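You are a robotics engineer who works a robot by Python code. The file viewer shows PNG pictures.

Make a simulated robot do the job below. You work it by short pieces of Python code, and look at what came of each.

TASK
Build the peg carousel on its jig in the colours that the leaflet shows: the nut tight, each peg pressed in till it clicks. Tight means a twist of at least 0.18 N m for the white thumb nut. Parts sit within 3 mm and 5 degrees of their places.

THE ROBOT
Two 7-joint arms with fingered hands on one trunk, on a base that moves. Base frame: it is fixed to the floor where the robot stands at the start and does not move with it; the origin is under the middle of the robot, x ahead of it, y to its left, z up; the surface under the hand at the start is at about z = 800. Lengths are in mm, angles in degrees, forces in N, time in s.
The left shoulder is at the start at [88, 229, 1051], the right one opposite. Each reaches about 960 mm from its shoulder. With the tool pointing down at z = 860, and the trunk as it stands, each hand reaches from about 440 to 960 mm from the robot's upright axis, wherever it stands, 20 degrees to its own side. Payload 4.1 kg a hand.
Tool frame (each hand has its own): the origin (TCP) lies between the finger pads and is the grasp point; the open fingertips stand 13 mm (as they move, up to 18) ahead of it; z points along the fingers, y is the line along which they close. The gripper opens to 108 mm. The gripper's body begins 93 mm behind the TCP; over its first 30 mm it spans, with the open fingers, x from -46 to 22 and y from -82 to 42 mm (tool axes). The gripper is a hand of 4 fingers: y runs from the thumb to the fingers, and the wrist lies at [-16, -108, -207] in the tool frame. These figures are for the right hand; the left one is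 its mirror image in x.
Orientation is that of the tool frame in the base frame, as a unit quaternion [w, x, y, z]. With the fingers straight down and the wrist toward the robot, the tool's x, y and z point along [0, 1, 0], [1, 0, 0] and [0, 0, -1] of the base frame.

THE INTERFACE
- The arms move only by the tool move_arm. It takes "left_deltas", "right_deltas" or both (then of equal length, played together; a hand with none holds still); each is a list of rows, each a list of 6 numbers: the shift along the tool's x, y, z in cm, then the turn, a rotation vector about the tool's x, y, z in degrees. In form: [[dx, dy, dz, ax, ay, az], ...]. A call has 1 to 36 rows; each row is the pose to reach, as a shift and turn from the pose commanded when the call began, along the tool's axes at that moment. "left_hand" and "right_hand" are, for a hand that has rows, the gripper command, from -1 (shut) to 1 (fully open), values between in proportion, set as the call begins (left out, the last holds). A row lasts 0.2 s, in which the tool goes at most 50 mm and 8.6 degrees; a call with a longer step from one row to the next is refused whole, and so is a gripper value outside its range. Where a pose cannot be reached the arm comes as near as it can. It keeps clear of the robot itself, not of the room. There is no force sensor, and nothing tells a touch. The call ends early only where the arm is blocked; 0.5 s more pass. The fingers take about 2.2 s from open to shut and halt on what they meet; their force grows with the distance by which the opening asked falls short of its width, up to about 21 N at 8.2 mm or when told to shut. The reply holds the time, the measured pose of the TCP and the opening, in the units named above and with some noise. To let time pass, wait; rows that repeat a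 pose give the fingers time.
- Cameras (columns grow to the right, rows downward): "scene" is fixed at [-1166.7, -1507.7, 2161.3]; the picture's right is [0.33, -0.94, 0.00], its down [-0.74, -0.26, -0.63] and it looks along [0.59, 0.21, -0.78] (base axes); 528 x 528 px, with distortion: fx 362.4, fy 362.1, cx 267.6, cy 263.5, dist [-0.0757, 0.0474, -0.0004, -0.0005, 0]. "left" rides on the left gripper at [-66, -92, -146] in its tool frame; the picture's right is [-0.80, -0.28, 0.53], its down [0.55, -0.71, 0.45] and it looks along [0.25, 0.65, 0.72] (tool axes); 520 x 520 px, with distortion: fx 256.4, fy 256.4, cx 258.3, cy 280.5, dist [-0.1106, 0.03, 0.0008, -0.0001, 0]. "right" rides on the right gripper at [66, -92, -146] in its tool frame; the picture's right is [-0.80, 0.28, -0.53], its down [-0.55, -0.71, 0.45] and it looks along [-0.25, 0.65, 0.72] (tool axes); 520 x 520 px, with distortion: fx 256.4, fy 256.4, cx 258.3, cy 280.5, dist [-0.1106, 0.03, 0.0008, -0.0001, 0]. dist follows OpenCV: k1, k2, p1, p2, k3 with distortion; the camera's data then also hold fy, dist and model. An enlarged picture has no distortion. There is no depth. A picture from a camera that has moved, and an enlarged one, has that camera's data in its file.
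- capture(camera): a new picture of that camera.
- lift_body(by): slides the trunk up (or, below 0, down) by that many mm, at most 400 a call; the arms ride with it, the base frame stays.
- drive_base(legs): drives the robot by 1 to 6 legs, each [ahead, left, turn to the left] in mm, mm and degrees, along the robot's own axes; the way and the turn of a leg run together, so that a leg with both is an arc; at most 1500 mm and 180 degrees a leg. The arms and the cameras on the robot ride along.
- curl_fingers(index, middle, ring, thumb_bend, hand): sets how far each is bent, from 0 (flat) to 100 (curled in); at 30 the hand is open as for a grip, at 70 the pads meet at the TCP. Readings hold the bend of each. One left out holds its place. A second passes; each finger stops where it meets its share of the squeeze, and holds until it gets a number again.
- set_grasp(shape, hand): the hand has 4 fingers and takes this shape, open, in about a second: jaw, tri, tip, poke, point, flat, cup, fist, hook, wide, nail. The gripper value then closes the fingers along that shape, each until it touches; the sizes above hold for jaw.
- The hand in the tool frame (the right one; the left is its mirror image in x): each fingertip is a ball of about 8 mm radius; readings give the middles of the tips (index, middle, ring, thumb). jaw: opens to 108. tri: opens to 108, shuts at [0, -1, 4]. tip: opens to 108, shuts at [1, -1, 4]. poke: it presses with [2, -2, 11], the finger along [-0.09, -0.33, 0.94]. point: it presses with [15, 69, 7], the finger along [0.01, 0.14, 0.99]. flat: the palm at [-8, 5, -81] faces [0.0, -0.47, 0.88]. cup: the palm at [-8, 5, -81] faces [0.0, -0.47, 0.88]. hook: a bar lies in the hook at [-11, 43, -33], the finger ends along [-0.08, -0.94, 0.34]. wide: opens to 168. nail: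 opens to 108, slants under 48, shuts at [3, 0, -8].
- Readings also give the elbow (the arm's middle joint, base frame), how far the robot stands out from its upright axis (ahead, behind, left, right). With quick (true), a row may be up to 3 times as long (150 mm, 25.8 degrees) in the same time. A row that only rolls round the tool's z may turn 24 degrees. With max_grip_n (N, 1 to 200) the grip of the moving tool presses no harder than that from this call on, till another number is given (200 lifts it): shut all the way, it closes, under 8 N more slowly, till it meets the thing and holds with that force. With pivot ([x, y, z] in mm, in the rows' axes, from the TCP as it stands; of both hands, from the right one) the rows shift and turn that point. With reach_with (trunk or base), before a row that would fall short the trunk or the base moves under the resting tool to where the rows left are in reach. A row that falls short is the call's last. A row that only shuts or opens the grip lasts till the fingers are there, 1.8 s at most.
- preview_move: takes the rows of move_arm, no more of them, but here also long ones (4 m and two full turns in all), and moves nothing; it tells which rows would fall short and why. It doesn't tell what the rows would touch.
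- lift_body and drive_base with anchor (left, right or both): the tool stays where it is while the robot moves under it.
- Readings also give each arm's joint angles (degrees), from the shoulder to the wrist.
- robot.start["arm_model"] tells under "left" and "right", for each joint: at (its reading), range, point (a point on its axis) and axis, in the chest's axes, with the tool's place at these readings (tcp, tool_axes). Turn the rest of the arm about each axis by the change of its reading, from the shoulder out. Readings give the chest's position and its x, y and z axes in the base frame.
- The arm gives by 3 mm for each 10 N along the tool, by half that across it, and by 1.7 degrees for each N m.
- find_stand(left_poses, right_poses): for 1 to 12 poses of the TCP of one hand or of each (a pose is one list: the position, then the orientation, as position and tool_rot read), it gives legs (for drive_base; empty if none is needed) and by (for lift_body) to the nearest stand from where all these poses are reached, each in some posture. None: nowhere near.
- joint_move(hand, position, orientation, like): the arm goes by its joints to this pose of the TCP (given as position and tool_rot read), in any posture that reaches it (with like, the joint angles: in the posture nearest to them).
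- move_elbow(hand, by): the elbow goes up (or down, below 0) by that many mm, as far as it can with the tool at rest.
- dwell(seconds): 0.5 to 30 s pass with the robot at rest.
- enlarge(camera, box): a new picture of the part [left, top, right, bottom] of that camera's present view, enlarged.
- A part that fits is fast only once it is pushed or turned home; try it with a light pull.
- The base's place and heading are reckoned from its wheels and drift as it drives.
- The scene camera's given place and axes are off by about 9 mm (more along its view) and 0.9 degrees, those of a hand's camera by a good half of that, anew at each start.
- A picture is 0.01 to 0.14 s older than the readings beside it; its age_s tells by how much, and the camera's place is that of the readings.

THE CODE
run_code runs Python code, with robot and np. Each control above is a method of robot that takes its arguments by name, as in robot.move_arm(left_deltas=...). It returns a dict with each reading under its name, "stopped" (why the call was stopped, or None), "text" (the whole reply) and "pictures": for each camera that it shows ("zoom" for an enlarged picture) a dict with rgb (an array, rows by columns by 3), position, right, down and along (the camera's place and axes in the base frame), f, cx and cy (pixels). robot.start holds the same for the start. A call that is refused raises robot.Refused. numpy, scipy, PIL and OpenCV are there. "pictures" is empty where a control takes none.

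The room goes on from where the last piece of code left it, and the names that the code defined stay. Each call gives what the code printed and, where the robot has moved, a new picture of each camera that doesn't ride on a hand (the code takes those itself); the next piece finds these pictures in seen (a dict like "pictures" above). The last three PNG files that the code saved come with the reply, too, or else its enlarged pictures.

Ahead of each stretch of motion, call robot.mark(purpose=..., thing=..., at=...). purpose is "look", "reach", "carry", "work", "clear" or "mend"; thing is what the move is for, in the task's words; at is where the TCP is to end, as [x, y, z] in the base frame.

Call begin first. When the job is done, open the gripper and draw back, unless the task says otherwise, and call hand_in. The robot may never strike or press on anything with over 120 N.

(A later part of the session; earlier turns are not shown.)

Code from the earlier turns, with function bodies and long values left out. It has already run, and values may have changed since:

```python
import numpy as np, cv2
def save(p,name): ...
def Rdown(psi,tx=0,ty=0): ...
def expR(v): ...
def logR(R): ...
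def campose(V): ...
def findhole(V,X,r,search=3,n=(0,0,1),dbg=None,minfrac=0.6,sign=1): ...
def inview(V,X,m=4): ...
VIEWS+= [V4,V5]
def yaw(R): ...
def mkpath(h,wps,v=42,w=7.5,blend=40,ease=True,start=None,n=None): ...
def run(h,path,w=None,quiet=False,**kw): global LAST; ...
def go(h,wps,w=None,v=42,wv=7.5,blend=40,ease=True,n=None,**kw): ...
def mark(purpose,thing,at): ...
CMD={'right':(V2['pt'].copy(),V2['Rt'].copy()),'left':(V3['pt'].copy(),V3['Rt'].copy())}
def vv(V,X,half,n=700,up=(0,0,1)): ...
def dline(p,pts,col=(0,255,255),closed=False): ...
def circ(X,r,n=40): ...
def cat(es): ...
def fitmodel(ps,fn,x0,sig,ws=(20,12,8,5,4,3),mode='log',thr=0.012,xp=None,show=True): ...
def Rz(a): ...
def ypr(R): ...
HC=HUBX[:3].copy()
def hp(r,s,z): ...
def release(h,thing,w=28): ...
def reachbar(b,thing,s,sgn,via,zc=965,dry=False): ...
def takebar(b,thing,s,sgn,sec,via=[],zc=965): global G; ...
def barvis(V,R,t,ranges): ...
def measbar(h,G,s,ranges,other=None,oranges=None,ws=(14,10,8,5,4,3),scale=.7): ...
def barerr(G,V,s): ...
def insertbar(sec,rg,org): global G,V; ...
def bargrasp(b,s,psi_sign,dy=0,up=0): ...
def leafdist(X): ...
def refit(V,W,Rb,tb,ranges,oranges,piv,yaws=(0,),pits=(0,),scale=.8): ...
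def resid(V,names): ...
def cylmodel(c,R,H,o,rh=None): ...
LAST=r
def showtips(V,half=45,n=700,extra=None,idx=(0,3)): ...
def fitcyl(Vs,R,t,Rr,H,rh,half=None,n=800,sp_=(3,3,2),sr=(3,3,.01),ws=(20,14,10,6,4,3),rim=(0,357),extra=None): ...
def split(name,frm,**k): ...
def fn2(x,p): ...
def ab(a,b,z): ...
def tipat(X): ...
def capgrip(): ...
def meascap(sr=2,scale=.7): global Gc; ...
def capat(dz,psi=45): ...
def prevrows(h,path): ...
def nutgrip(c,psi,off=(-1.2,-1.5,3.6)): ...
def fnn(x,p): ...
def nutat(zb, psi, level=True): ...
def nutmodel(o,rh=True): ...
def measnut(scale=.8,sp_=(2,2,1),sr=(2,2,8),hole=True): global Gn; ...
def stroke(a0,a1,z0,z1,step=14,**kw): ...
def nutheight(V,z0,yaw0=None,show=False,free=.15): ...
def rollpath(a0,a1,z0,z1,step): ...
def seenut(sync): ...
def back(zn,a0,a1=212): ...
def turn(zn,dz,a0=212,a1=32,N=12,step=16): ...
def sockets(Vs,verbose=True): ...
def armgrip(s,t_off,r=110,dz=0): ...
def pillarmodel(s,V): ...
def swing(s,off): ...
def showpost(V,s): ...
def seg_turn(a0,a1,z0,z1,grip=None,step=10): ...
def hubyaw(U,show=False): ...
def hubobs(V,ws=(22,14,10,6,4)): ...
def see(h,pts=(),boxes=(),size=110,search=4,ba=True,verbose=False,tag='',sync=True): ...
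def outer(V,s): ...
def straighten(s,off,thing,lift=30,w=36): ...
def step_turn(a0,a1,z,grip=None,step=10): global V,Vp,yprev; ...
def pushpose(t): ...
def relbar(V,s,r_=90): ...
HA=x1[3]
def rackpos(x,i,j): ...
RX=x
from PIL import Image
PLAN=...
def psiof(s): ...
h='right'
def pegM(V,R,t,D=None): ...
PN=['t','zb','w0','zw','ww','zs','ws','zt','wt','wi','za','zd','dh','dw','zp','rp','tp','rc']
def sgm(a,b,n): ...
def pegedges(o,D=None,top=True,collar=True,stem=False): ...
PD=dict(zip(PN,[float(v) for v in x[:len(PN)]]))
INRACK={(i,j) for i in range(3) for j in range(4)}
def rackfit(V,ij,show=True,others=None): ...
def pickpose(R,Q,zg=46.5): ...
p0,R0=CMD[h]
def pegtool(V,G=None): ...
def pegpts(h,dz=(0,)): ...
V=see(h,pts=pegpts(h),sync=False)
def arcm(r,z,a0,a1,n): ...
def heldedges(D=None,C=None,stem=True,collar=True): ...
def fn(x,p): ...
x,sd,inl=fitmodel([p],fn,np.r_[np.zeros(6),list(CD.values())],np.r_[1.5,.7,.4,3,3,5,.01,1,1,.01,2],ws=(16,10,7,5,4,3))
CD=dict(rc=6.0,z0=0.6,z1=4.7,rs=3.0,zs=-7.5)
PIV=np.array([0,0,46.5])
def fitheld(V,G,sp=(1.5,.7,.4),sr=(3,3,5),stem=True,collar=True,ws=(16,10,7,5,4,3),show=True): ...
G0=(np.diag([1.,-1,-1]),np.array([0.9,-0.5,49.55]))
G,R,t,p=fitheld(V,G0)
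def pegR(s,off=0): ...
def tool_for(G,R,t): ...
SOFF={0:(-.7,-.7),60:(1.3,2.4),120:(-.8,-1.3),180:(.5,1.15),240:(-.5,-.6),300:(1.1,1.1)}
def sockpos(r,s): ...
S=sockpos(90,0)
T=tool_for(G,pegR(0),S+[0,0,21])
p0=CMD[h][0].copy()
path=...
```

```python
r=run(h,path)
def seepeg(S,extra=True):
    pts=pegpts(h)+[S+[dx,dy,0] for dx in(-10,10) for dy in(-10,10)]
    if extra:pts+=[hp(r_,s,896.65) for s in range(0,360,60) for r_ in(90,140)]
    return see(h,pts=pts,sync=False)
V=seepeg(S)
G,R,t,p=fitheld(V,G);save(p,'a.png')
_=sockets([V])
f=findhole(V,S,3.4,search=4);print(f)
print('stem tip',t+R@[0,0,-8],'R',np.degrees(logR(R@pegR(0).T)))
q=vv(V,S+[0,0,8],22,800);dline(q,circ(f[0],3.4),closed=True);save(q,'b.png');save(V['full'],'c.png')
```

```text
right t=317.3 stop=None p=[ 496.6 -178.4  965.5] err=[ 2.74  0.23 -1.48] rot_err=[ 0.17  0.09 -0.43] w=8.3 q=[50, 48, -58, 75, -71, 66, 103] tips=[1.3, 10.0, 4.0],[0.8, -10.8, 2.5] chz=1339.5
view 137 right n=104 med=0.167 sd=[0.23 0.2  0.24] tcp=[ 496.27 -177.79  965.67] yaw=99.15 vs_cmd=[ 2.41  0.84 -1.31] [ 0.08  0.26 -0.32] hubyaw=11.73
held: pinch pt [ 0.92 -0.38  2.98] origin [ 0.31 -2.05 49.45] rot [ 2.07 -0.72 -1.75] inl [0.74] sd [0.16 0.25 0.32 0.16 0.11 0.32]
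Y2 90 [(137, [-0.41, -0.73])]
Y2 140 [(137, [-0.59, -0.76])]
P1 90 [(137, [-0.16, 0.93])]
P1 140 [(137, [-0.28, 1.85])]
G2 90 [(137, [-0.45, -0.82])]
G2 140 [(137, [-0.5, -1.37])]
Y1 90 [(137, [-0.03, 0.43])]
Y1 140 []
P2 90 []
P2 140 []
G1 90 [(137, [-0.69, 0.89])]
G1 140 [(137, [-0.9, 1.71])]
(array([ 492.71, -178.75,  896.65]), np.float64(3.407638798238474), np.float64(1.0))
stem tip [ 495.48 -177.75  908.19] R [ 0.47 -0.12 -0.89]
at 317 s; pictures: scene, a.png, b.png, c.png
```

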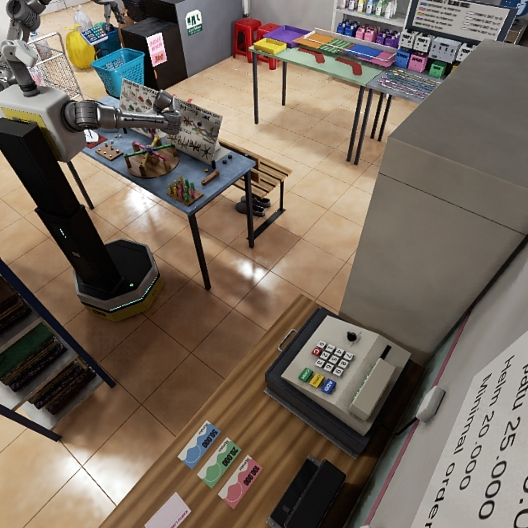

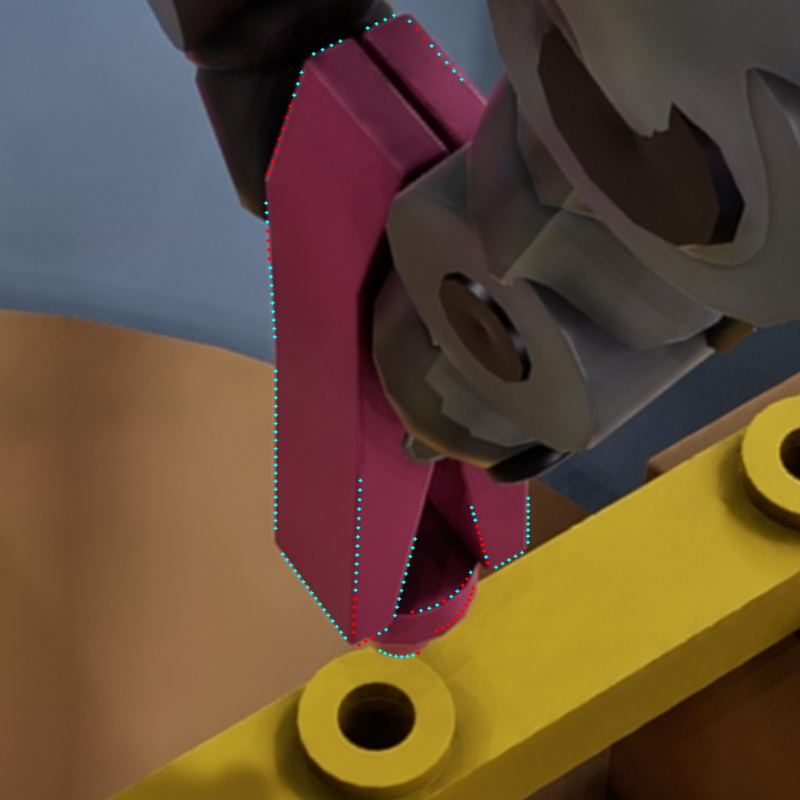

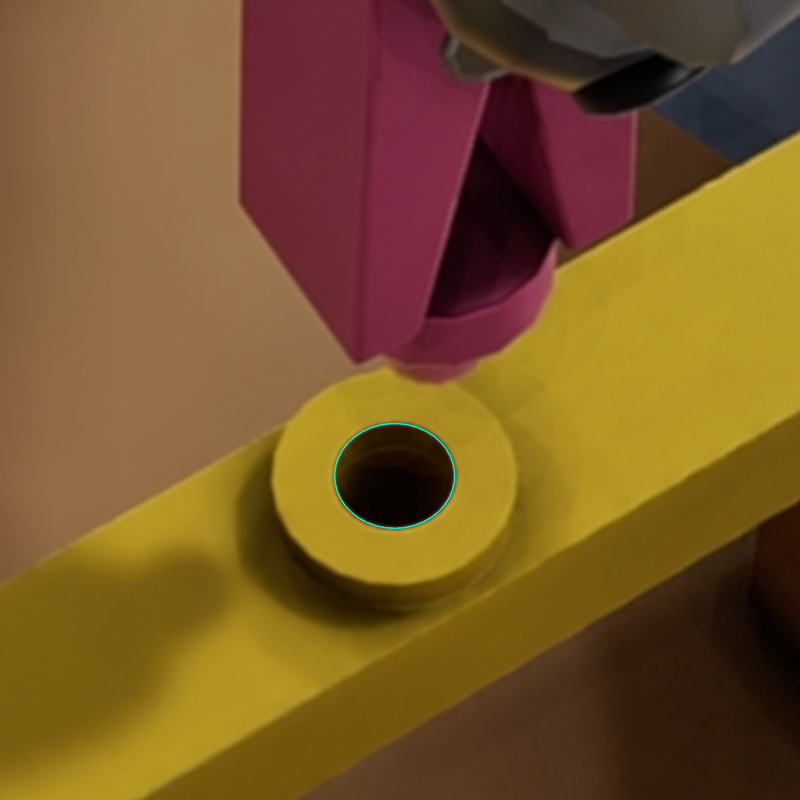

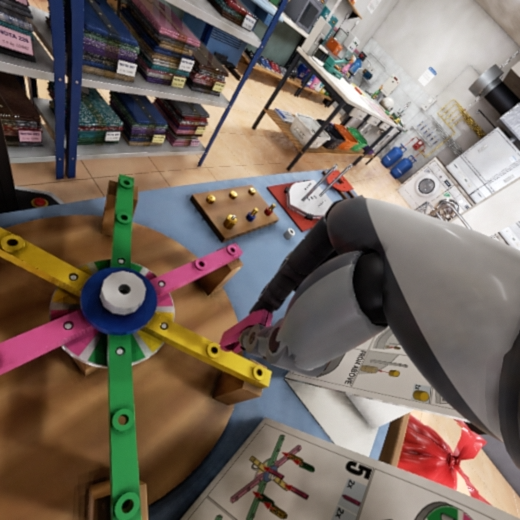

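```python
from scipy.optimize import least_squares
ZS=896.65
FREE={(r_,s) for r_ in(90,140) for s in range(0,360,60)}
SK={(r_,s):np.array([r_,SOFF[s][r_>100]],float) for r_,s in FREE}
SK[(90,60)][1]=1.0;SK[(140,60)][1]=2.0;SK[(140,300)][1]=1.5;SK[(90,300)][1]=1.0
CY=[0.0]
def skpos(k,cy=None): return np.r_[HC[:2],ZS]+Rz(HA+k[1]+(CY[0] if cy is None else cy))@np.r_[SK[k],0]
def sockobs(V,keys=None):
    o={}
    for k in (keys or FREE):
        X=skpos(k)
        if inview(V,X):
            try:f=findhole(V,X,3.4,search=5)
            except Exception as e:f=None
            if f and f[2]>.7 and abs(f[1]-3.4)<.3:o[k]=f[0]
    return o
def carfit(V,o=None,show=True):
    """shift d of the camera (so the true TCP is V['pt']+d) and the carousel's yaw"""
    o=o if o is not None else sockobs(V);c=campose(V)[1];ks=sorted(o)
    def onplane(k,x):
        u=expR(np.radians([x[3],x[4],0]))@(o[k]-c);cc=c+x[:3];return cc+u*(ZS-cc[2])/u[2]
    def rs(x):
        out=[x[:3]/[1.2,1.2,.6],x[3:5]/.06,[(x[5]-CY[0])/1.0]]
        for k in ks:
            d=np.linalg.norm(o[k]-c)/220
            out.append(Rz(-HA-k[1])[:2,:2]@(onplane(k,x)-skpos(k,x[5]))[:2]/(np.array([.16,.22])*d))
        return np.concatenate(out)
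    s=least_squares(rs,np.r_[np.zeros(5),CY[0]],loss='soft_l1');x=s.x;sd=np.sqrt(np.diag(np.linalg.inv(s.jac.T@s.jac)))
    if show:print('carfit n',len(ks),'d',x[:3].round(2),'sd',sd[:3].round(2),'yaw',round(x[5],2),{k:(Rz(-HA-k[1])@(onplane(k,x)-skpos(k,x[5])))[:2].round(2).tolist() for k in ks})
    return x,{k:onplane(k,x) for k in ks}
for i in(130,131,132,137):
    if VIEWS[i]['cam']=='right':
        try:x,o=carfit(VIEWS[i])
        except Exception as e:print(i,e)
```

```text
carfit n 8 d [ 0.07 -0.5   0.24] sd [0.19 0.21 0.24] yaw 0.05 {(90, 0): [0.03, -0.16], (90, 120): [-0.22, -0.03], (90, 180): [0.24, 0.08], (90, 240): [-0.27, 0.06], (90, 300): [-0.15, 0.09], (140, 0): [0.04, -0.16], (140, 120): [-0.04, -0.12], (140, 180): [0.35, 0.06]}
carfit n 8 d [ 0.12 -0.13 -0.14] sd [0.24 0.23 0.23] yaw 0.01 {(90, 120): [-0.2, -0.05], (90, 180): [0.29, 0.15], (90, 240): [-0.16, 0.1], (90, 300): [-0.06, -0.0], (140, 0): [0.14, -0.22], (140, 120): [0.0, -0.12], (140, 180): [0.39, 0.16], (140, 240): [-0.11, -0.05]}
carfit n 9 d [ 0.31 -0.55  0.83] sd [0.25 0.24 0.24] yaw -0.05 {(90, 0): [0.01, -0.14], (90, 60): [0.09, -0.13], (90, 120): [-0.23, 0.1], (90, 180): [0.31, 0.17], (90, 300): [-0.14, -0.07], (140, 0): [0.03, -0.13], (140, 60): [0.19, -0.16], (140, 120): [-0.06, 0.08], (140, 300): [-0.15, 0.29]}
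at 317 s; pictures: none, as the robot has not moved
```

```python
acc={}
for i in(130,131,132,137):
    if VIEWS[i]['cam']=='right':
        x,o=carfit(VIEWS[i],show=False)
        for k in o:acc.setdefault(k,[]).append((Rz(-HA-k[1])@(o[k]-skpos(k,x[5])))[:2])
for k in acc:SK[k]=SK[k]+np.mean(acc[k],0)*len(acc[k])/(len(acc[k])+.3)
print({k:SK[k].round(2).tolist() for k in sorted(SK)})
def state(V,G,key,show=True,**kw):
    """true tool pose, peg in the tool, socket"""
    x,o=carfit(V,show=False);CY[0]=x[5];c=campose(V)[1];dR=expR(np.radians([x[3],x[4],0]))
    Rt=dR@V['Rt'];pt=c+x[:3]+dR@(V['pt']-c)
    G,_,_,p=fitheld(V,G,show=show,**kw)
    S=skpos(key) if key not in o else (o[key]*.7+skpos(key)*.3)
    R,t=Rt@G[0],pt+Rt@G[1];Ra=Rz(HA+key[1])
    st=dict(pt=pt,Rt=Rt,G=G,S=S,R=R,t=t,p=p,x=x,o=o)
    if show:
        res=[np.linalg.norm((o[k]-skpos(k))[:2]) for k in o]
        print(f"n={len(o)} own={key in o} maxres={max(res) if res else -1:.2f} d={x[:3].round(2)} caryaw={x[5]:.2f} tcp-cmd={(pt-CMD[h][0]).round(2)} tcp-read={(pt-LAST[h+'_position']).round(2)}")
        print(' stem-socket (rad,tan,z)',(Ra.T@(t+R@[0,0,-7.5]-S)).round(2),'collar gap',round((t+R@[0,0,CD['z0']]-S)[2],2),'peg tilt/yaw',np.degrees(logR(Ra.T@R@pegR(key[1],CY[0]).T@Ra)).round(2))
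    return st
def aim(st,key,dz,sync=True):
    if sync:CMD[h]=(st['pt'].copy(),st['Rt'].copy())
    return tool_for(st['G'],pegR(key[1],CY[0]),st['S']+[0,0,dz])
key=(90,0)
st=state(V,G,key);T=aim(st,key,12)
r=go(h,[T],n=2)
V=seepeg(st['S']);st=state(V,st['G'],key)
save(st['p'],'a.png');q=vv(V,st['S']+[0,0,4],16,800);dline(q,circ(st['S']-st['x'][:3],3.4),closed=True);save(q,'b.png')
```

```text
{(90, 0): [90.02, -0.83], (90, 60): [90.07, 0.9], (90, 120): [89.8, -0.79], (90, 180): [90.25, 0.62], (90, 240): [89.81, -0.43], (90, 300): [89.89, 1.0], (140, 0): [140.07, -0.85], (140, 60): [140.14, 1.88], (140, 120): [139.97, -1.35], (140, 180): [140.32, 1.25], (140, 240): [139.92, -0.64], (140, 300): [139.89, 1.72]}
held: pinch pt [ 0.9  -0.36  3.03] origin [ 0.3  -2.03 49.5 ] rot [ 2.07 -0.7  -1.69] inl [0.73] sd [0.15 0.25 0.32 0.16 0.11 0.32]
n=9 own=True maxres=0.10 d=[ 0.33 -0.54  0.81] caryaw=-0.03 tcp-cmd=[ 2.71  0.31 -0.49] tcp-read=[-0.03  0.08  0.98]
 stem-socket (rad,tan,z) [ 2.68  0.04 12.8 ] collar gap 20.9 peg tilt/yaw [ 0.44 -0.18 -0.91]
right t=318.2 stop=None p=[ 494.5 -179.1  958. ] err=[ 0.46 -0.67 -0.18] rot_err=[-0.01 -0.34  0.13] w=8.1 q=[50, 47, -58, 75, -72, 67, 102] tips=[1.3, 10.0, 4.0],[0.8, -10.8, 2.5] chz=1339.5
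view 138 right n=104 med=0.177 sd=[0.23 0.2  0.25] tcp=[ 494.22 -178.43  957.47] yaw=100.27 vs_cmd=[ 0.18  0.   -0.71] [-0.01 -0.14  0.2 ] hubyaw=11.79
held: pinch pt [ 0.94 -0.4   3.04] origin [ 0.31 -1.98 49.5 ] rot [ 1.95 -0.75 -1.31] inl [0.73] sd [0.15 0.25 0.33 0.16 0.11 0.35]
n=8 own=False maxres=0.14 d=[ 0.16 -0.38  0.4 ] caryaw=-0.00 tcp-cmd=[ 0.39 -0.36 -0.28] tcp-read=[-0.07  0.31 -0.1 ]
 stem-socket (rad,tan,z) [ 0.48 -0.48  4.21] collar gap 12.31 peg tilt/yaw [ 0.08 -0.2  -0.21]
at 318 s; pictures: scene, a.png, b.png
```

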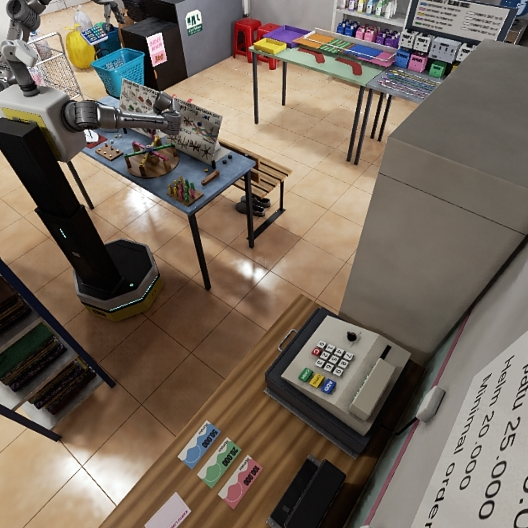

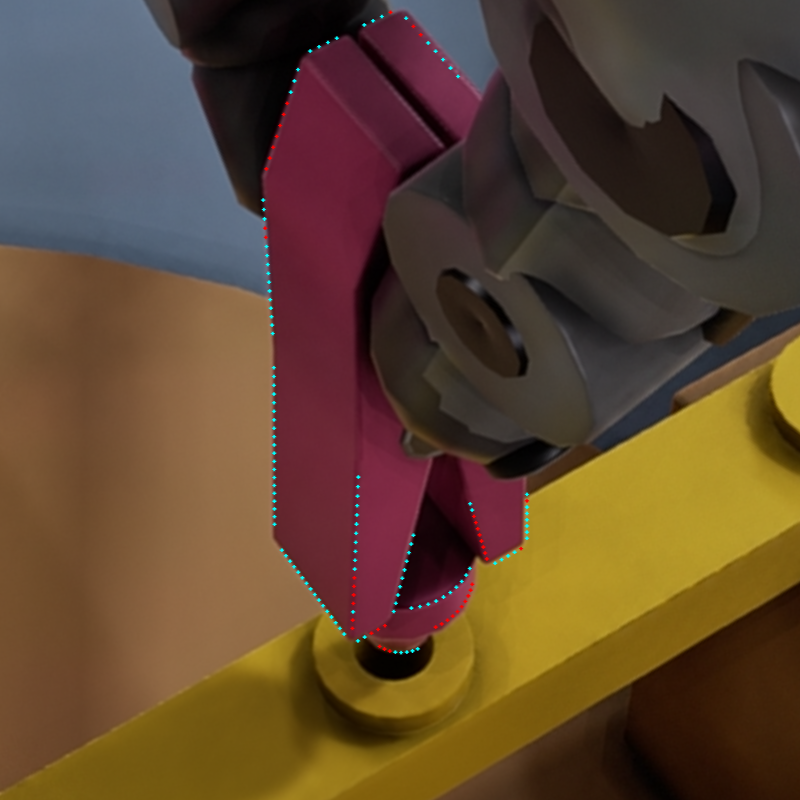

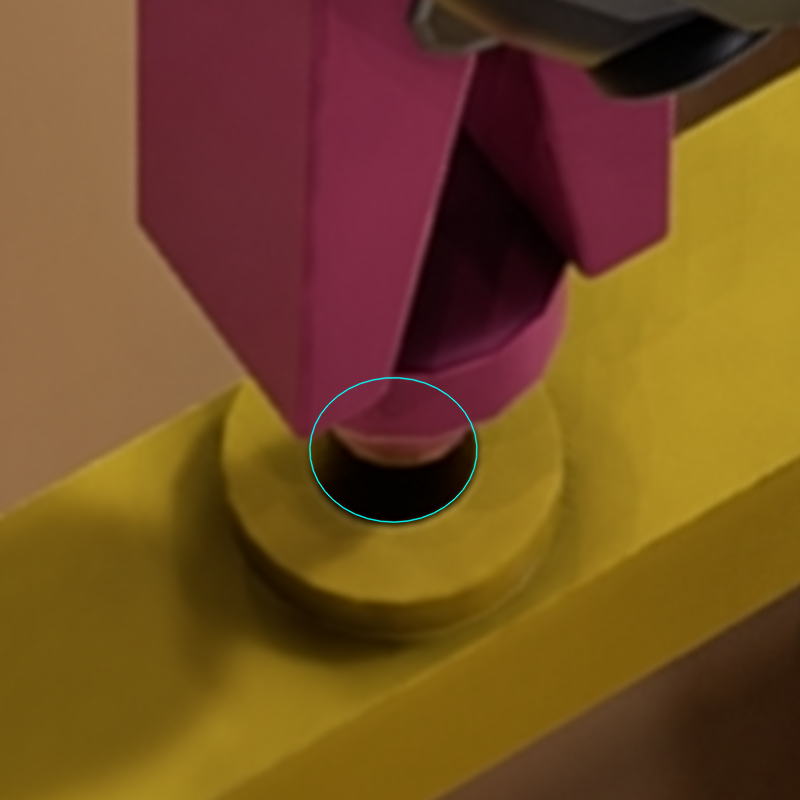

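```python
HN=['t','zb','w0','wi','za','ww','ws','wt','rc','z0','z1','rs','zst','sx']
HD=dict(t=5.85,zb=5.0,w0=8.42,wi=4.73,za=27.7,ww=7.3,ws=7.34,wt=3.69,rc=6.2,z0=0.6,z1=4.7,rs=3.0,zst=-7.5,sx=0)
def heldedges(H=None,stem=True,collar=True):
    H=H or HD;t,zb,w0,wi,za,ww,ws,wt,rc,z0,z1,rs,zst,sx=[H[k] for k in HN];zw,zs,zt=30.4,49.5,60
    L=lambda a,b,f:np.array(a,float)*(1-f)+np.array(b,float)*f
    es=[sgm([w0,-t,zb],[ww,-t,zw],20),sgm([ww,-t,zw],[ws,-t,zs],16),sgm([ws,-t,zs],[wt,-t,zt],10),
        sgm([w0,t,zb],[ww,t,zw],12),sgm([w0,-t,zb],[w0,t,zb],16),sgm([w0,t,zb],[wi,t,zb],3),sgm([-w0,t,zb],[-wi,t,zb],6),
        sgm([wi,t,zb],L([wi,t,zb],[.4,t,za],.55),10),sgm([-wi,t,zb],L([-wi,t,zb],[-.4,t,za],.55),10),
        sgm([-w0,t,zb],L([-w0,t,zb],[-ww,t,zw],.35),8),sgm([.5,-t,zt],[wt,-t,zt],4),sgm([-.5,-t,zt],[-wt,-t,zt],4),sgm([-wt,-t,zt],[-wt,t*.4,zt],8)]
    if collar:es+=[arcm(rc,z0,90,135,10),arcm(rc,z1,60,120,10)]
    if stem:
        M,T=arcm(rs,zst,8,100,14);es+=[(M+np.array([-.81,.58,0])*sx,T)]
    return cat(es)
Us=[VIEWS[i] for i in(136,137,138)];Gs=[st['G']]*3
ps=[]
for k,U in enumerate(Us):
    R,t=U['Rt']@Gs[k][0],U['pt']+U['Rt']@Gs[k][1];p=vv(U,t+R@[0,0,25],30,900);p['k']=k;p['Rt']=(R,t);ps.append(p)
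def fn(x,p):
    k=p['k'];R,t=p['Rt'];M,T=heldedges(dict(zip(HN,x)));e=x[len(HN)+6*k:len(HN)+6*k+6];Rr=R@expR(np.radians(e[3:]))
    return (M-PIV)@Rr.T+t+R@(PIV+e[:3]),T@Rr.T
x0=np.r_[[HD[k] for k in HN],np.zeros(18)];sig=np.r_[[.15,.4,.2,.3,2,.2,.2,.2,.4,.7,.5,.3,1,.01],np.tile([.5,.3,.1,1,1,2],3)]
x,sd,inl=fitmodel(ps,fn,x0,sig,ws=(12,9,7,5,4,3))
print({k:round(float(v),2) for k,v in zip(HN,x)},inl);print(sd[:len(HN)].round(2));print(x[len(HN):].reshape(3,6).round(2))
Image.fromarray(np.hstack([cv2.resize(p['rgb'][430:800,270:640],(660,660),interpolation=cv2.INTER_CUBIC) for p in ps])).save('a.png')
```

```text
{'t': 5.82, 'zb': 5.07, 'w0': 8.41, 'wi': 4.56, 'za': 27.51, 'ww': 7.26, 'ws': 7.42, 'wt': 3.95, 'rc': 6.31, 'z0': 0.1, 'z1': 4.92, 'rs': 3.09, 'zst': -7.62, 'sx': -0.0} [np.float64(0.86), np.float64(0.88), np.float64(0.85)]
[0.04 0.27 0.04 0.08 0.89 0.05 0.08 0.05 0.11 0.36 0.28 0.22 0.53 0.01]
[[-0.09 -0.16  0.02 -0.26 -0.2  -0.51]
 [-0.1  -0.03  0.01 -0.02 -0.12  0.06]
 [-0.09 -0.03 -0.01 -0.26 -0.15  0.24]]
at 318 s; pictures: a.png
```

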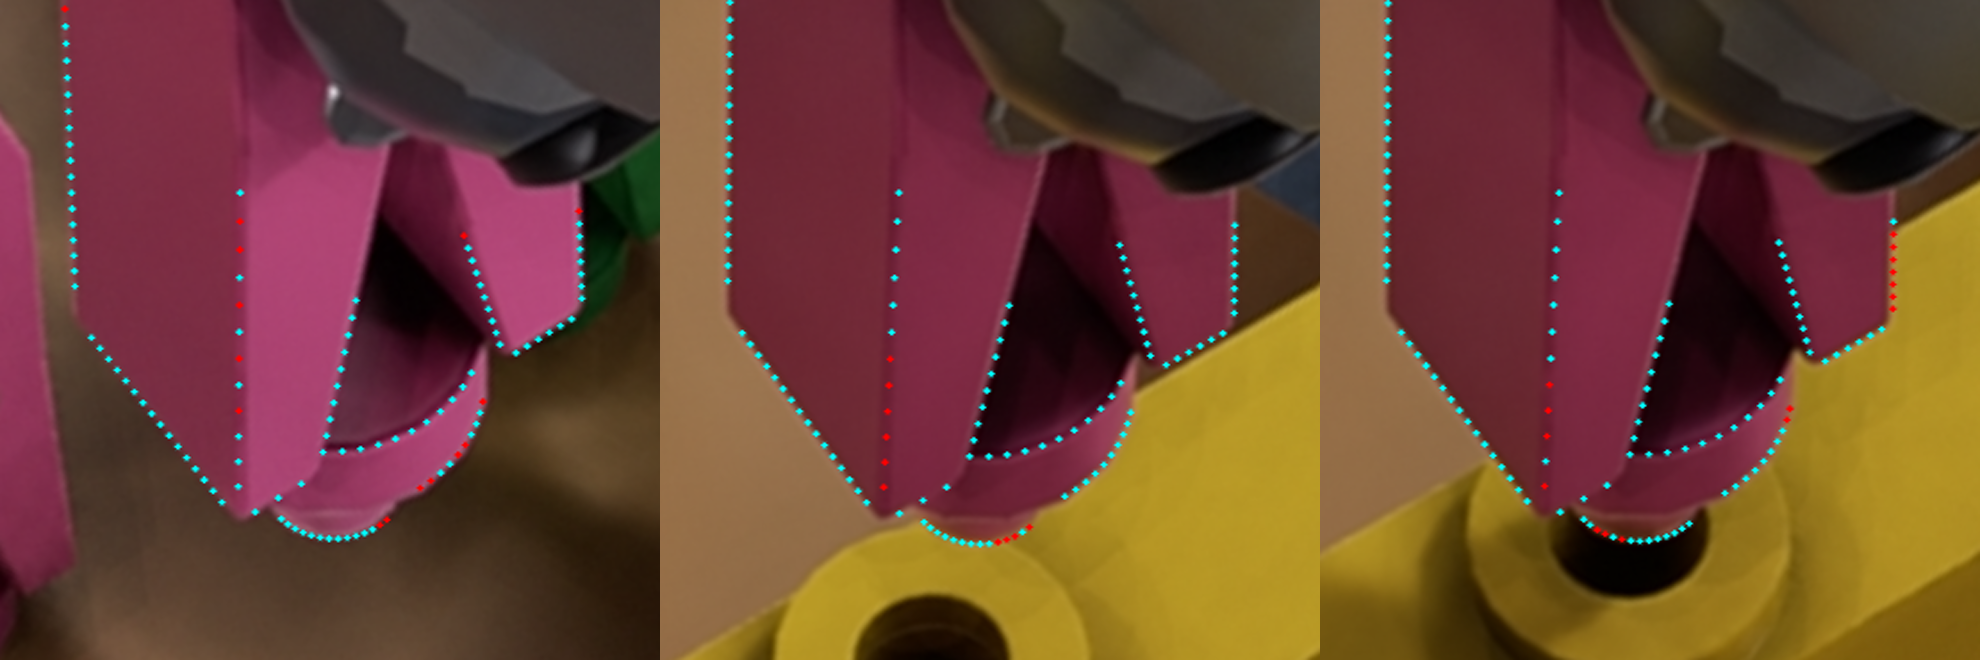

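```python
HD=dict(zip(HN,[float(v) for v in x[:len(HN)]]));CD['z0']=0.0
st=state(V,st['G'],key);T=aim(st,key,4.0)
mid=(T[0]+[0,0,6],T[1])
r=run(h,[mid,(T[0]+[0,0,3],T[1]),T])
V=seepeg(st['S']);G1=st['G'];st=state(V,G1,key,stem=False)
def showseat(V,st,name='b.png',half=16):
    q=vv(V,st['S']+[0,0,4],half,800);dline(q,circ(st['S']-st['x'][:3],7),closed=True);save(q,name)
save(st['p'],'a.png');showseat(V,st)
```

```text
held: pinch pt [ 0.78 -0.28  3.17] origin [ 0.32 -1.69 49.65] rot [ 1.74 -0.55 -1.63] inl [0.89] sd [0.15 0.25 0.32 0.15 0.11 0.35]
n=8 own=False maxres=0.15 d=[ 0.16 -0.39  0.4 ] caryaw=0.00 tcp-cmd=[ 0.39 -0.36 -0.28] tcp-read=[-0.07  0.31 -0.1 ]
 stem-socket (rad,tan,z) [ 0.45 -0.16  4.08] collar gap 11.58 peg tilt/yaw [ 0.29 -0.01  0.11]
right t=319.3 stop=None p=[ 495.6 -179.1  950.6] err=[ 1.7  -0.65  0.28] rot_err=[-0.15 -0.4   0.15] w=8.4 q=[50, 47, -59, 74, -72, 66, 101] tips=[1.3, 10.0, 4.0],[0.8, -10.8, 2.5] chz=1339.5
view 139 right n=104 med=0.101 sd=[0.21 0.18 0.23] tcp=[ 493.86 -178.05  951.55] yaw=100.22 vs_cmd=[-0.04  0.39  1.23] [-0.09 -0.12  0.05] hubyaw=11.44
held: pinch pt [ 0.69 -0.08  3.18] origin [ 0.17 -1.79 49.64] rot [ 2.11 -0.61 -1.66] inl [0.82] sd [0.16 0.26 0.33 0.16 0.13 0.34]
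n=8 own=False maxres=0.28 d=[-0.02 -0.35  0.46] caryaw=-0.36 tcp-cmd=[0.09 0.01 1.72] tcp-read=[-1.61  0.67  1.44]
 stem-socket (rad,tan,z) [ 0.42  0.28 -1.78] collar gap 5.72 peg tilt/yaw [-0.5  -0.22  0.44]
at 319 s; pictures: scene, a.png, b.png
```

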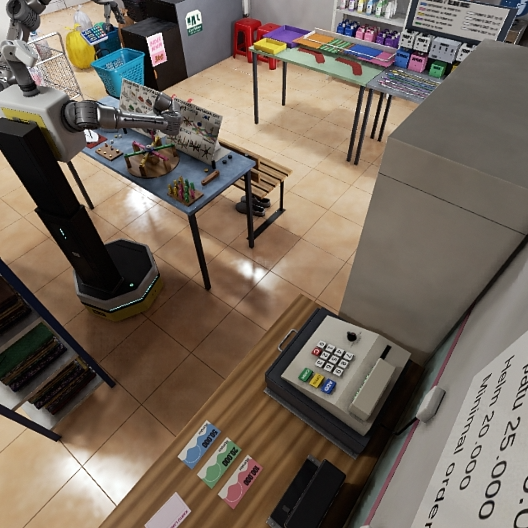

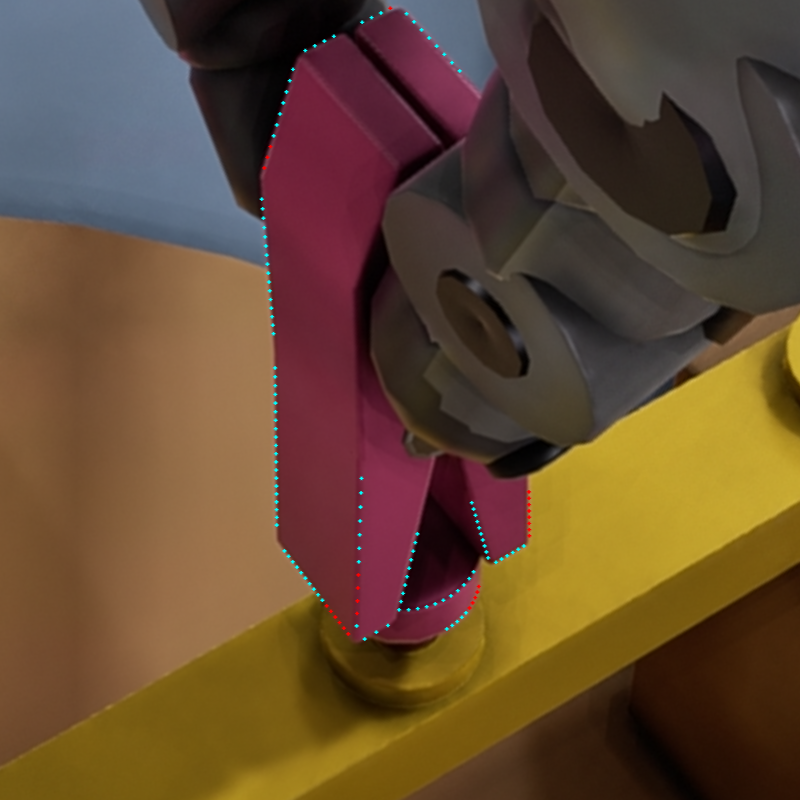

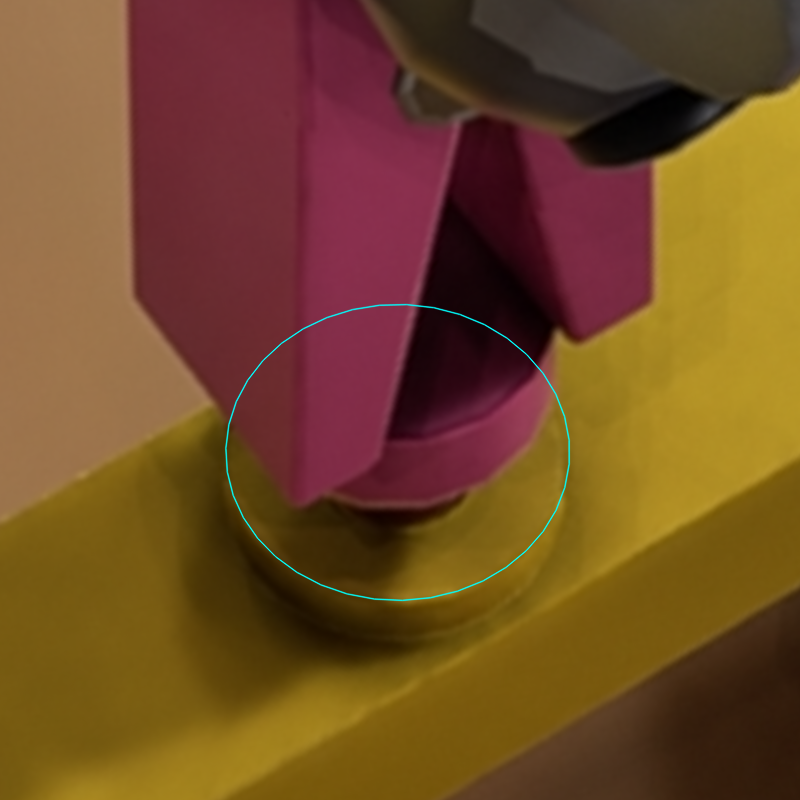

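```python
p0,R0=CMD[h]
mark('work','pink peg',p0+[0,0,-4])
r=run(h,[(p0+[0,0,-z],R0) for z in(2,4,5.5)])
V=seepeg(st['S']);st=state(V,G1,key,stem=False,sp=(1.5,.7,1.0))
save(st['p'],'a.png');showseat(V,st)
```

```text
right t=320.4 stop=None p=[ 494.  -178.2  948.1] err=[0.1  0.25 3.28] rot_err=[-0.04 -0.38  0.03] w=8.5 q=[50, 47, -59, 74, -72, 66, 101] tips=[1.3, 10.0, 4.0],[0.8, -10.8, 2.5] chz=1339.8
view 140 right n=103 med=0.087 sd=[0.21 0.17 0.23] tcp=[ 493.84 -177.83  948.45] yaw=100.27 vs_cmd=[-0.06  0.62  3.63] [-0.03 -0.08  0.1 ] hubyaw=11.47
held: pinch pt [0.68 0.03 2.69] origin [ 0.11 -2.06 49.14] rot [ 2.58 -0.67 -1.55] inl [0.85] sd [0.24 0.39 0.51 0.23 0.16 0.37]
n=8 own=False maxres=0.30 d=[-0.35 -0.21  0.18] caryaw=-0.31 tcp-cmd=[-0.08  0.39  3.9 ] tcp-read=[-0.18  0.15  0.62]
 stem-socket (rad,tan,z) [ 0.44  0.32 -4.61] collar gap 2.89 peg tilt/yaw [-0.92 -0.31  0.34]
at 320 s; pictures: scene, a.png, b.png
```

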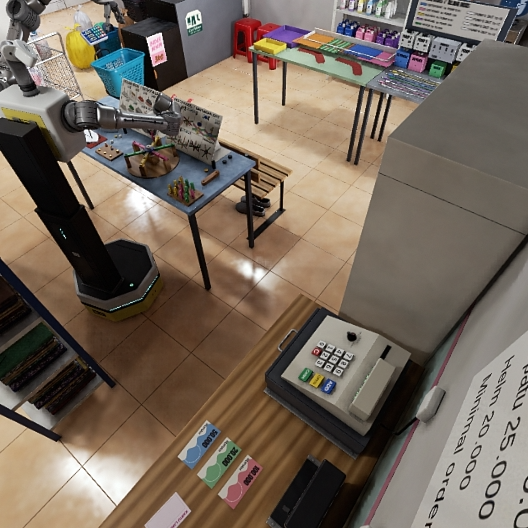

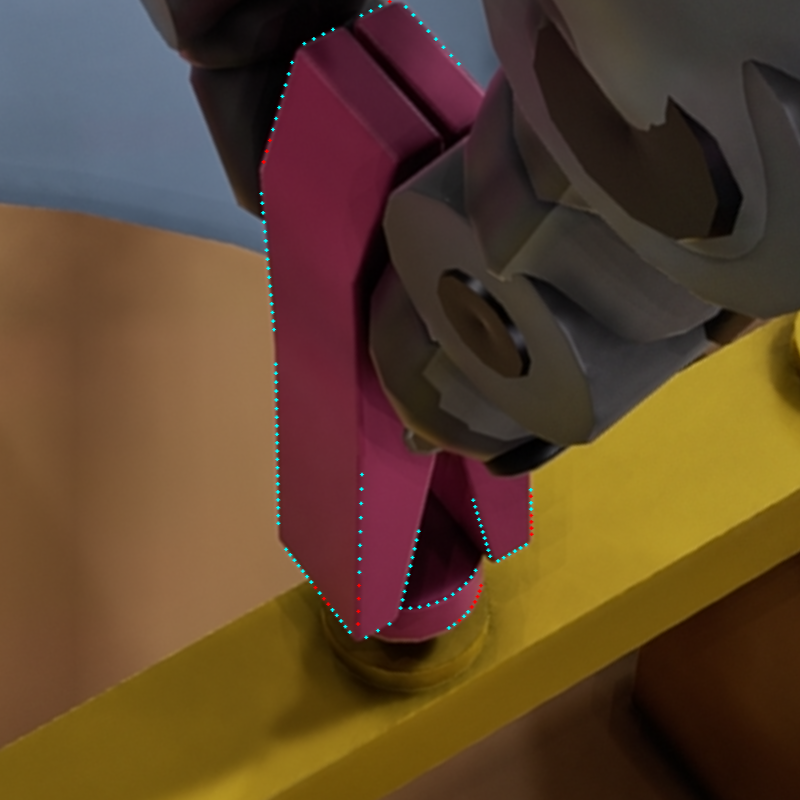

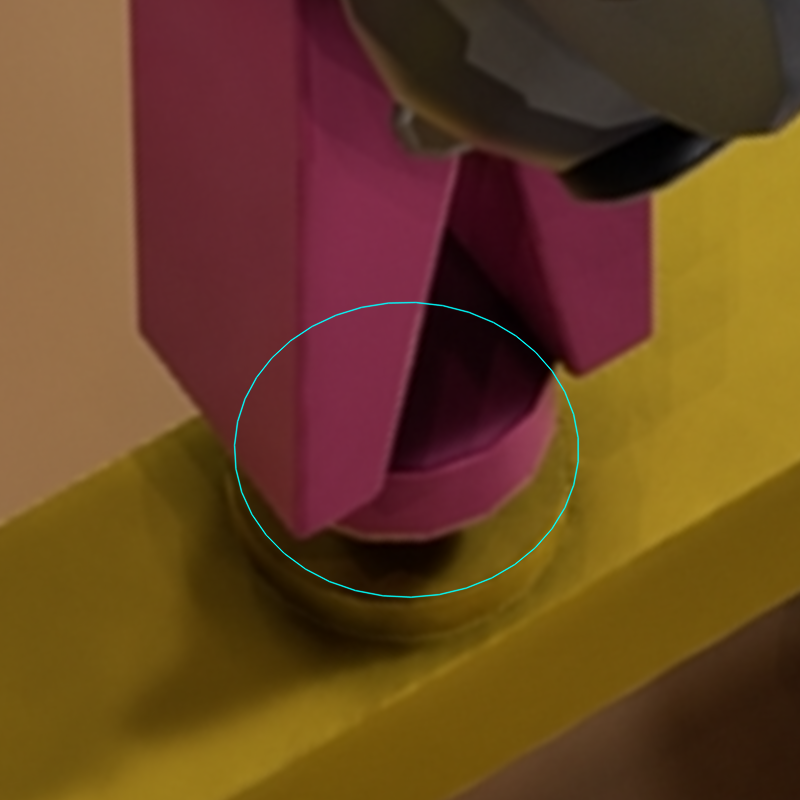

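```python
p0,R0=CMD[h]
r=run(h,[(p0+[0,0,-z],R0) for z in(2,4)])
V=seepeg(st['S']);st=state(V,st['G'],key,stem=False,sp=(1.5,.7,1.5))
save(st['p'],'a.png');showseat(V,st)
```

```text
right t=321.3 stop=None p=[ 494.4 -178.4  945.5] err=[0.5  0.05 4.68] rot_err=[-0.04 -0.38  0.03] w=8.5 q=[50, 46, -59, 73, -72, 66, 101] tips=[1.3, 10.0, 4.0],[0.8, -10.8, 2.5] chz=1339.7
view 141 right n=103 med=0.087 sd=[0.2  0.17 0.23] tcp=[ 494.12 -177.61  944.41] yaw=100.30 vs_cmd=[0.22 0.83 3.59] [-0.09 -0.12  0.14] hubyaw=11.46
held: pinch pt [0.59 0.11 2.89] origin [ 0.43 -2.06 49.34] rot [ 2.68 -0.16 -1.69] inl [0.88] sd [0.25 0.43 0.54 0.24 0.17 0.38]
n=8 own=False maxres=0.21 d=[-0.08 -0.41  0.47] caryaw=-0.32 tcp-cmd=[0.31 0.48 4.16] tcp-read=[-0.19  0.44 -0.52]
 stem-socket (rad,tan,z) [ 0.43  0.33 -8.55] collar gap -1.05 peg tilt/yaw [-1.03  0.23  0.52]
at 321 s; pictures: scene, a.png, b.png
```

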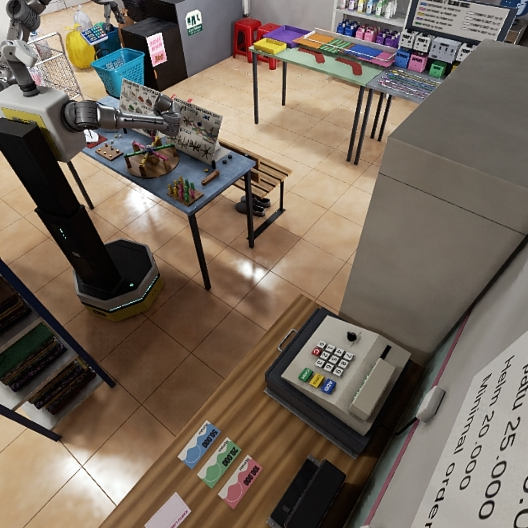

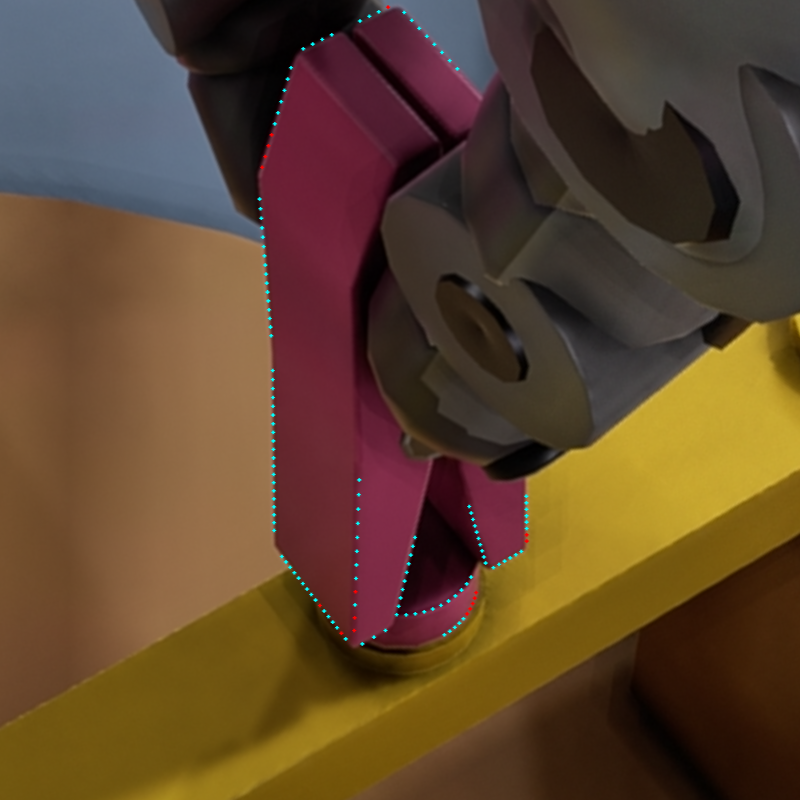

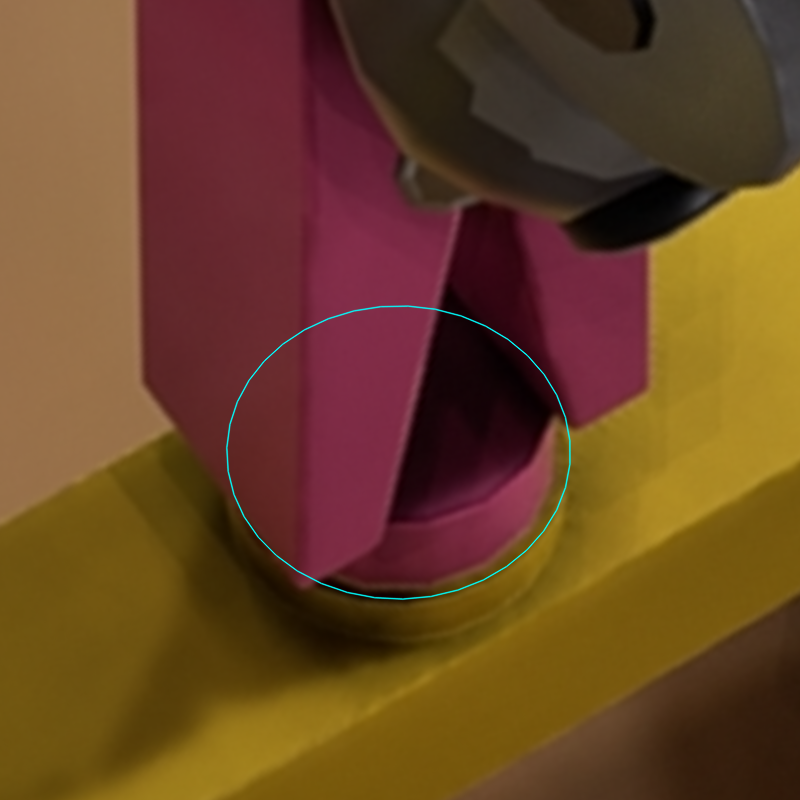

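```python
p0,R0=CMD[h];zseat=st['pt'][2]
r=run(h,[(p0+[0,0,-2.5],R0)])
V=seepeg(st['S']);st=state(V,st['G'],key,stem=False,sp=(1.5,.7,1.5));showseat(V,st,'a.png')
r=run(h,[(np.r_[p0[:2],zseat-2],R0),(np.r_[p0[:2],zseat+2.0],R0)])
V=seepeg(st['S']);st2=state(V,st['G'],key,stem=False,sp=(1.5,.7,1.5));showseat(V,st,'b.png')
print({k:(Rz(-HA-k[1])@(v-skpos(k)))[:2].round(2).tolist() for k,v in st2['o'].items()})
```

```text
right t=322.0 stop=None p=[ 494.7 -178.9  945.1] err=[ 0.8  -0.45  6.78] rot_err=[ 0.07 -0.37  0.03] w=8.2 q=[50, 46, -59, 73, -72, 66, 100] tips=[1.3, 10.0, 4.0],[0.8, -10.8, 2.5] chz=1340.4
view 142 right n=103 med=0.085 sd=[0.2  0.17 0.23] tcp=[ 494.28 -178.16  944.  ] yaw=100.31 vs_cmd=[0.37 0.29 5.68] [ 0.07 -0.22  0.14] hubyaw=11.45
held: pinch pt [0.51 0.29 2.75] origin [ 0.55 -1.6  49.21] rot [ 2.33  0.08 -1.74] inl [0.89] sd [0.26 0.42 0.53 0.24 0.17 0.37]
n=8 own=False maxres=0.23 d=[-0.01 -0.35  0.51] caryaw=-0.33 tcp-cmd=[ 0.49 -0.06  6.24] tcp-read=[-0.31  0.39 -0.54]
 stem-socket (rad,tan,z) [ 0.47  0.41 -8.83] collar gap -1.33 peg tilt/yaw [-0.56  0.35  0.59]
right t=322.9 stop=None p=[ 493.7 -178.7  946.4] err=[-0.2  -0.25 -0.58] rot_err=[-0.16 -0.28  0.04] w=8.4 q=[50, 47, -59, 74, -72, 66, 101] tips=[1.3, 10.0, 4.0],[0.6, -12.0, 3.0] chz=1338.8
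view 143 right n=104 med=0.077 sd=[0.2  0.17 0.23] tcp=[ 493.72 -178.84  945.69] yaw=100.25 vs_cmd=[-0.18 -0.39 -1.29] [-0.16 -0.11  0.08] hubyaw=11.17
held: pinch pt [0.53 0.01 3.64] origin [-0.07 -1.55 50.11] rot [ 1.93 -0.72 -1.29] inl [0.91] sd [0.27 0.43 0.55 0.24 0.17 0.36]
n=8 own=False maxres=0.26 d=[ 0.33 -0.34  0.38] caryaw=-0.63 tcp-cmd=[-0.01 -0.73 -0.95] tcp-read=[ 0.2  -0.47 -0.38]
 stem-socket (rad,tan,z) [ 0.32  0.27 -8.26] collar gap -0.76 peg tilt/yaw [-0.35 -0.18  0.37]
{(90, 60): [0.11, -0.03], (90, 120): [-0.05, 0.07], (90, 180): [0.04, 0.07], (90, 300): [-0.06, -0.12], (140, 0): [0.06, 0.01], (140, 60): [0.1, -0.06], (140, 120): [-0.24, 0.1], (140, 300): [-0.04, 0.01]}
at 323 s; pictures: scene, a.png, b.png
```

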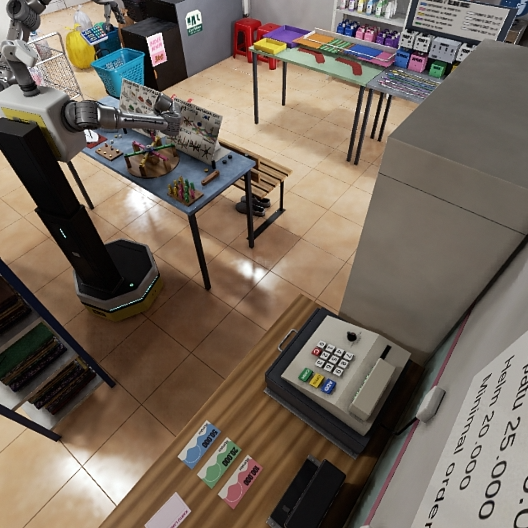

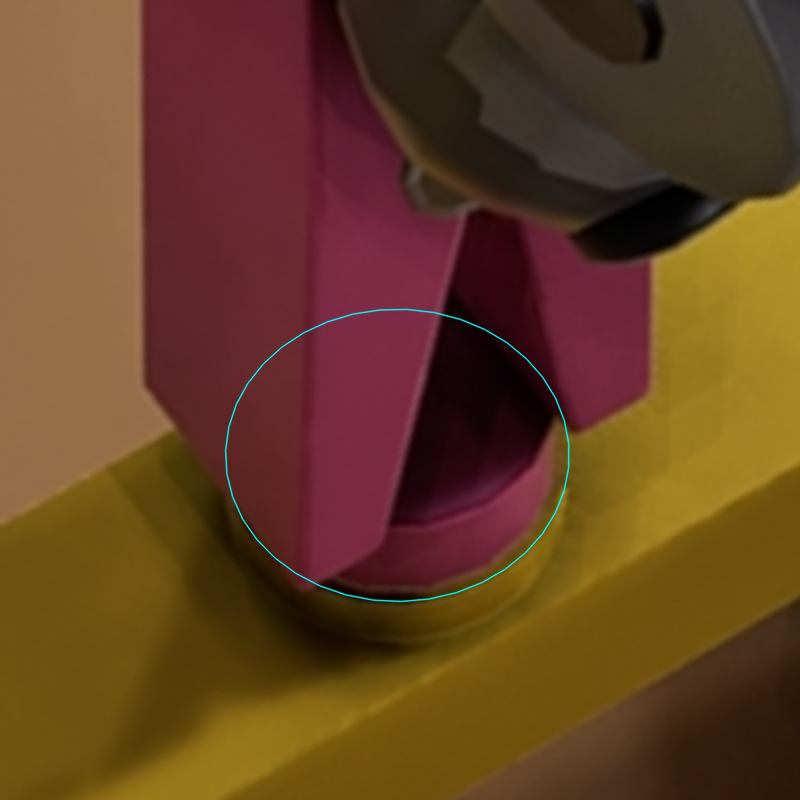

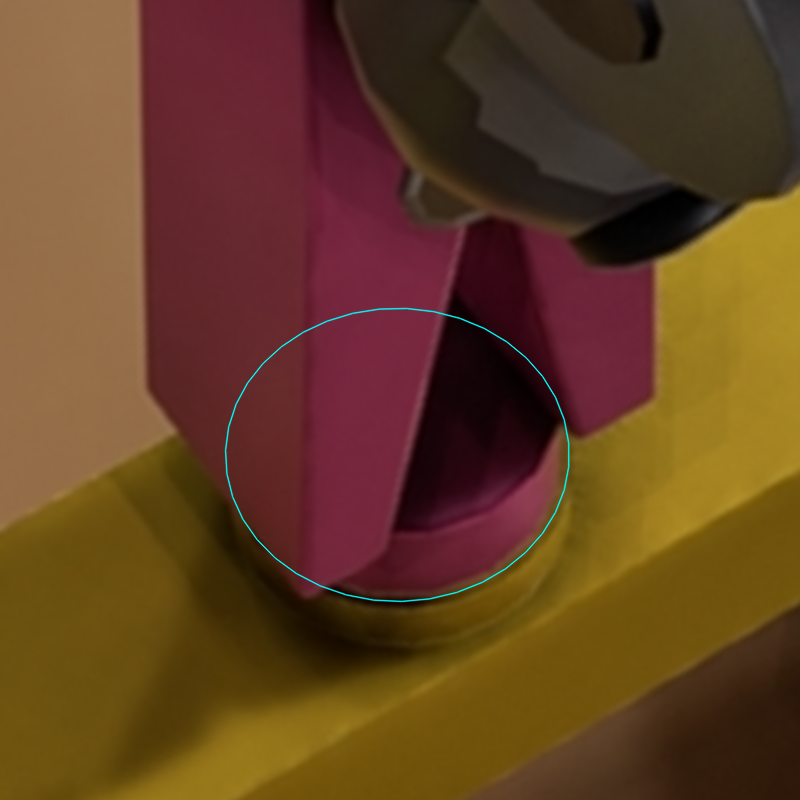

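```python
INRACK.discard((0,3));FREE.discard((90,0));DONE={(90,0):'pink'}
def rkpts(): return [rackpos(RX,*q)+[0,0,z] for q in INRACK for z in(0,30,60)]
def to_rack(prevname,k,off=(0,0,0),w=25):
    c,ij,r_,s=PLAN[k];P=rackpos(RX,*ij);p0,R0=CMD[h]
    mark('clear',prevname,p0+[0,0,30])
    r=run(h,[(p0+[0,0,-1],R0)],w=w,quiet=True)
    end=np.r_[P[:2],897]+off;d=end[:2]-p0[:2];L=np.linalg.norm(d);u=d/L
    a=yaw(R0)%360
    wps=[(np.r_[p0[:2],992],R0),(np.r_[end[:2]-u*min(130,L*.4),985],Rdown(a+(161.8-a)*.75)),(np.r_[end[:2]-u*8,915],Rdown(161.8)),(end,Rdown(161.8))]
    path=mkpath(h,wps,v=46,blend=22)
    mark('reach',c+' peg',np.r_[P[:2],864])
    return path
path=to_rack('pink peg',1)
print(LAST['right_gripper_width'],LAST['right_fingertips'])
print(len(path),prevrows(h,path));print(np.array([q[0] for q in path]).round(0).tolist())
V=seepeg(st['S']);save(vv(V,st['S']+[0,0,28],42,800),'a.png')
```

```text
12.4 [[2.4, 11.9, 5.3], [-8.9, -2.4, -62.7], [-27.0, -4.2, -70.8], [-0.5, -14.2, 2.2]]
14 every row is in reach
[[494.0, -178.0, 961.0], [487.0, -189.0, 992.0], [462.0, -225.0, 991.0], [437.0, -261.0, 990.0], [412.0, -298.0, 989.0], [387.0, -334.0, 988.0], [362.0, -370.0, 987.0], [337.0, -407.0, 986.0], [312.0, -443.0, 986.0], [288.0, -478.0, 978.0], [267.0, -509.0, 956.0], [245.0, -541.0, 934.0], [225.0, -570.0, 910.0], [221.0, -575.0, 897.0]]
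view 144 right n=104 med=0.056 sd=[0.19 0.17 0.22] tcp=[ 493.55 -178.88  946.68] yaw=100.26 vs_cmd=[-0.36 -0.44  0.71] [-0.11 -0.15  0.09] hubyaw=10.65
at 324 s; pictures: scene, a.png
```

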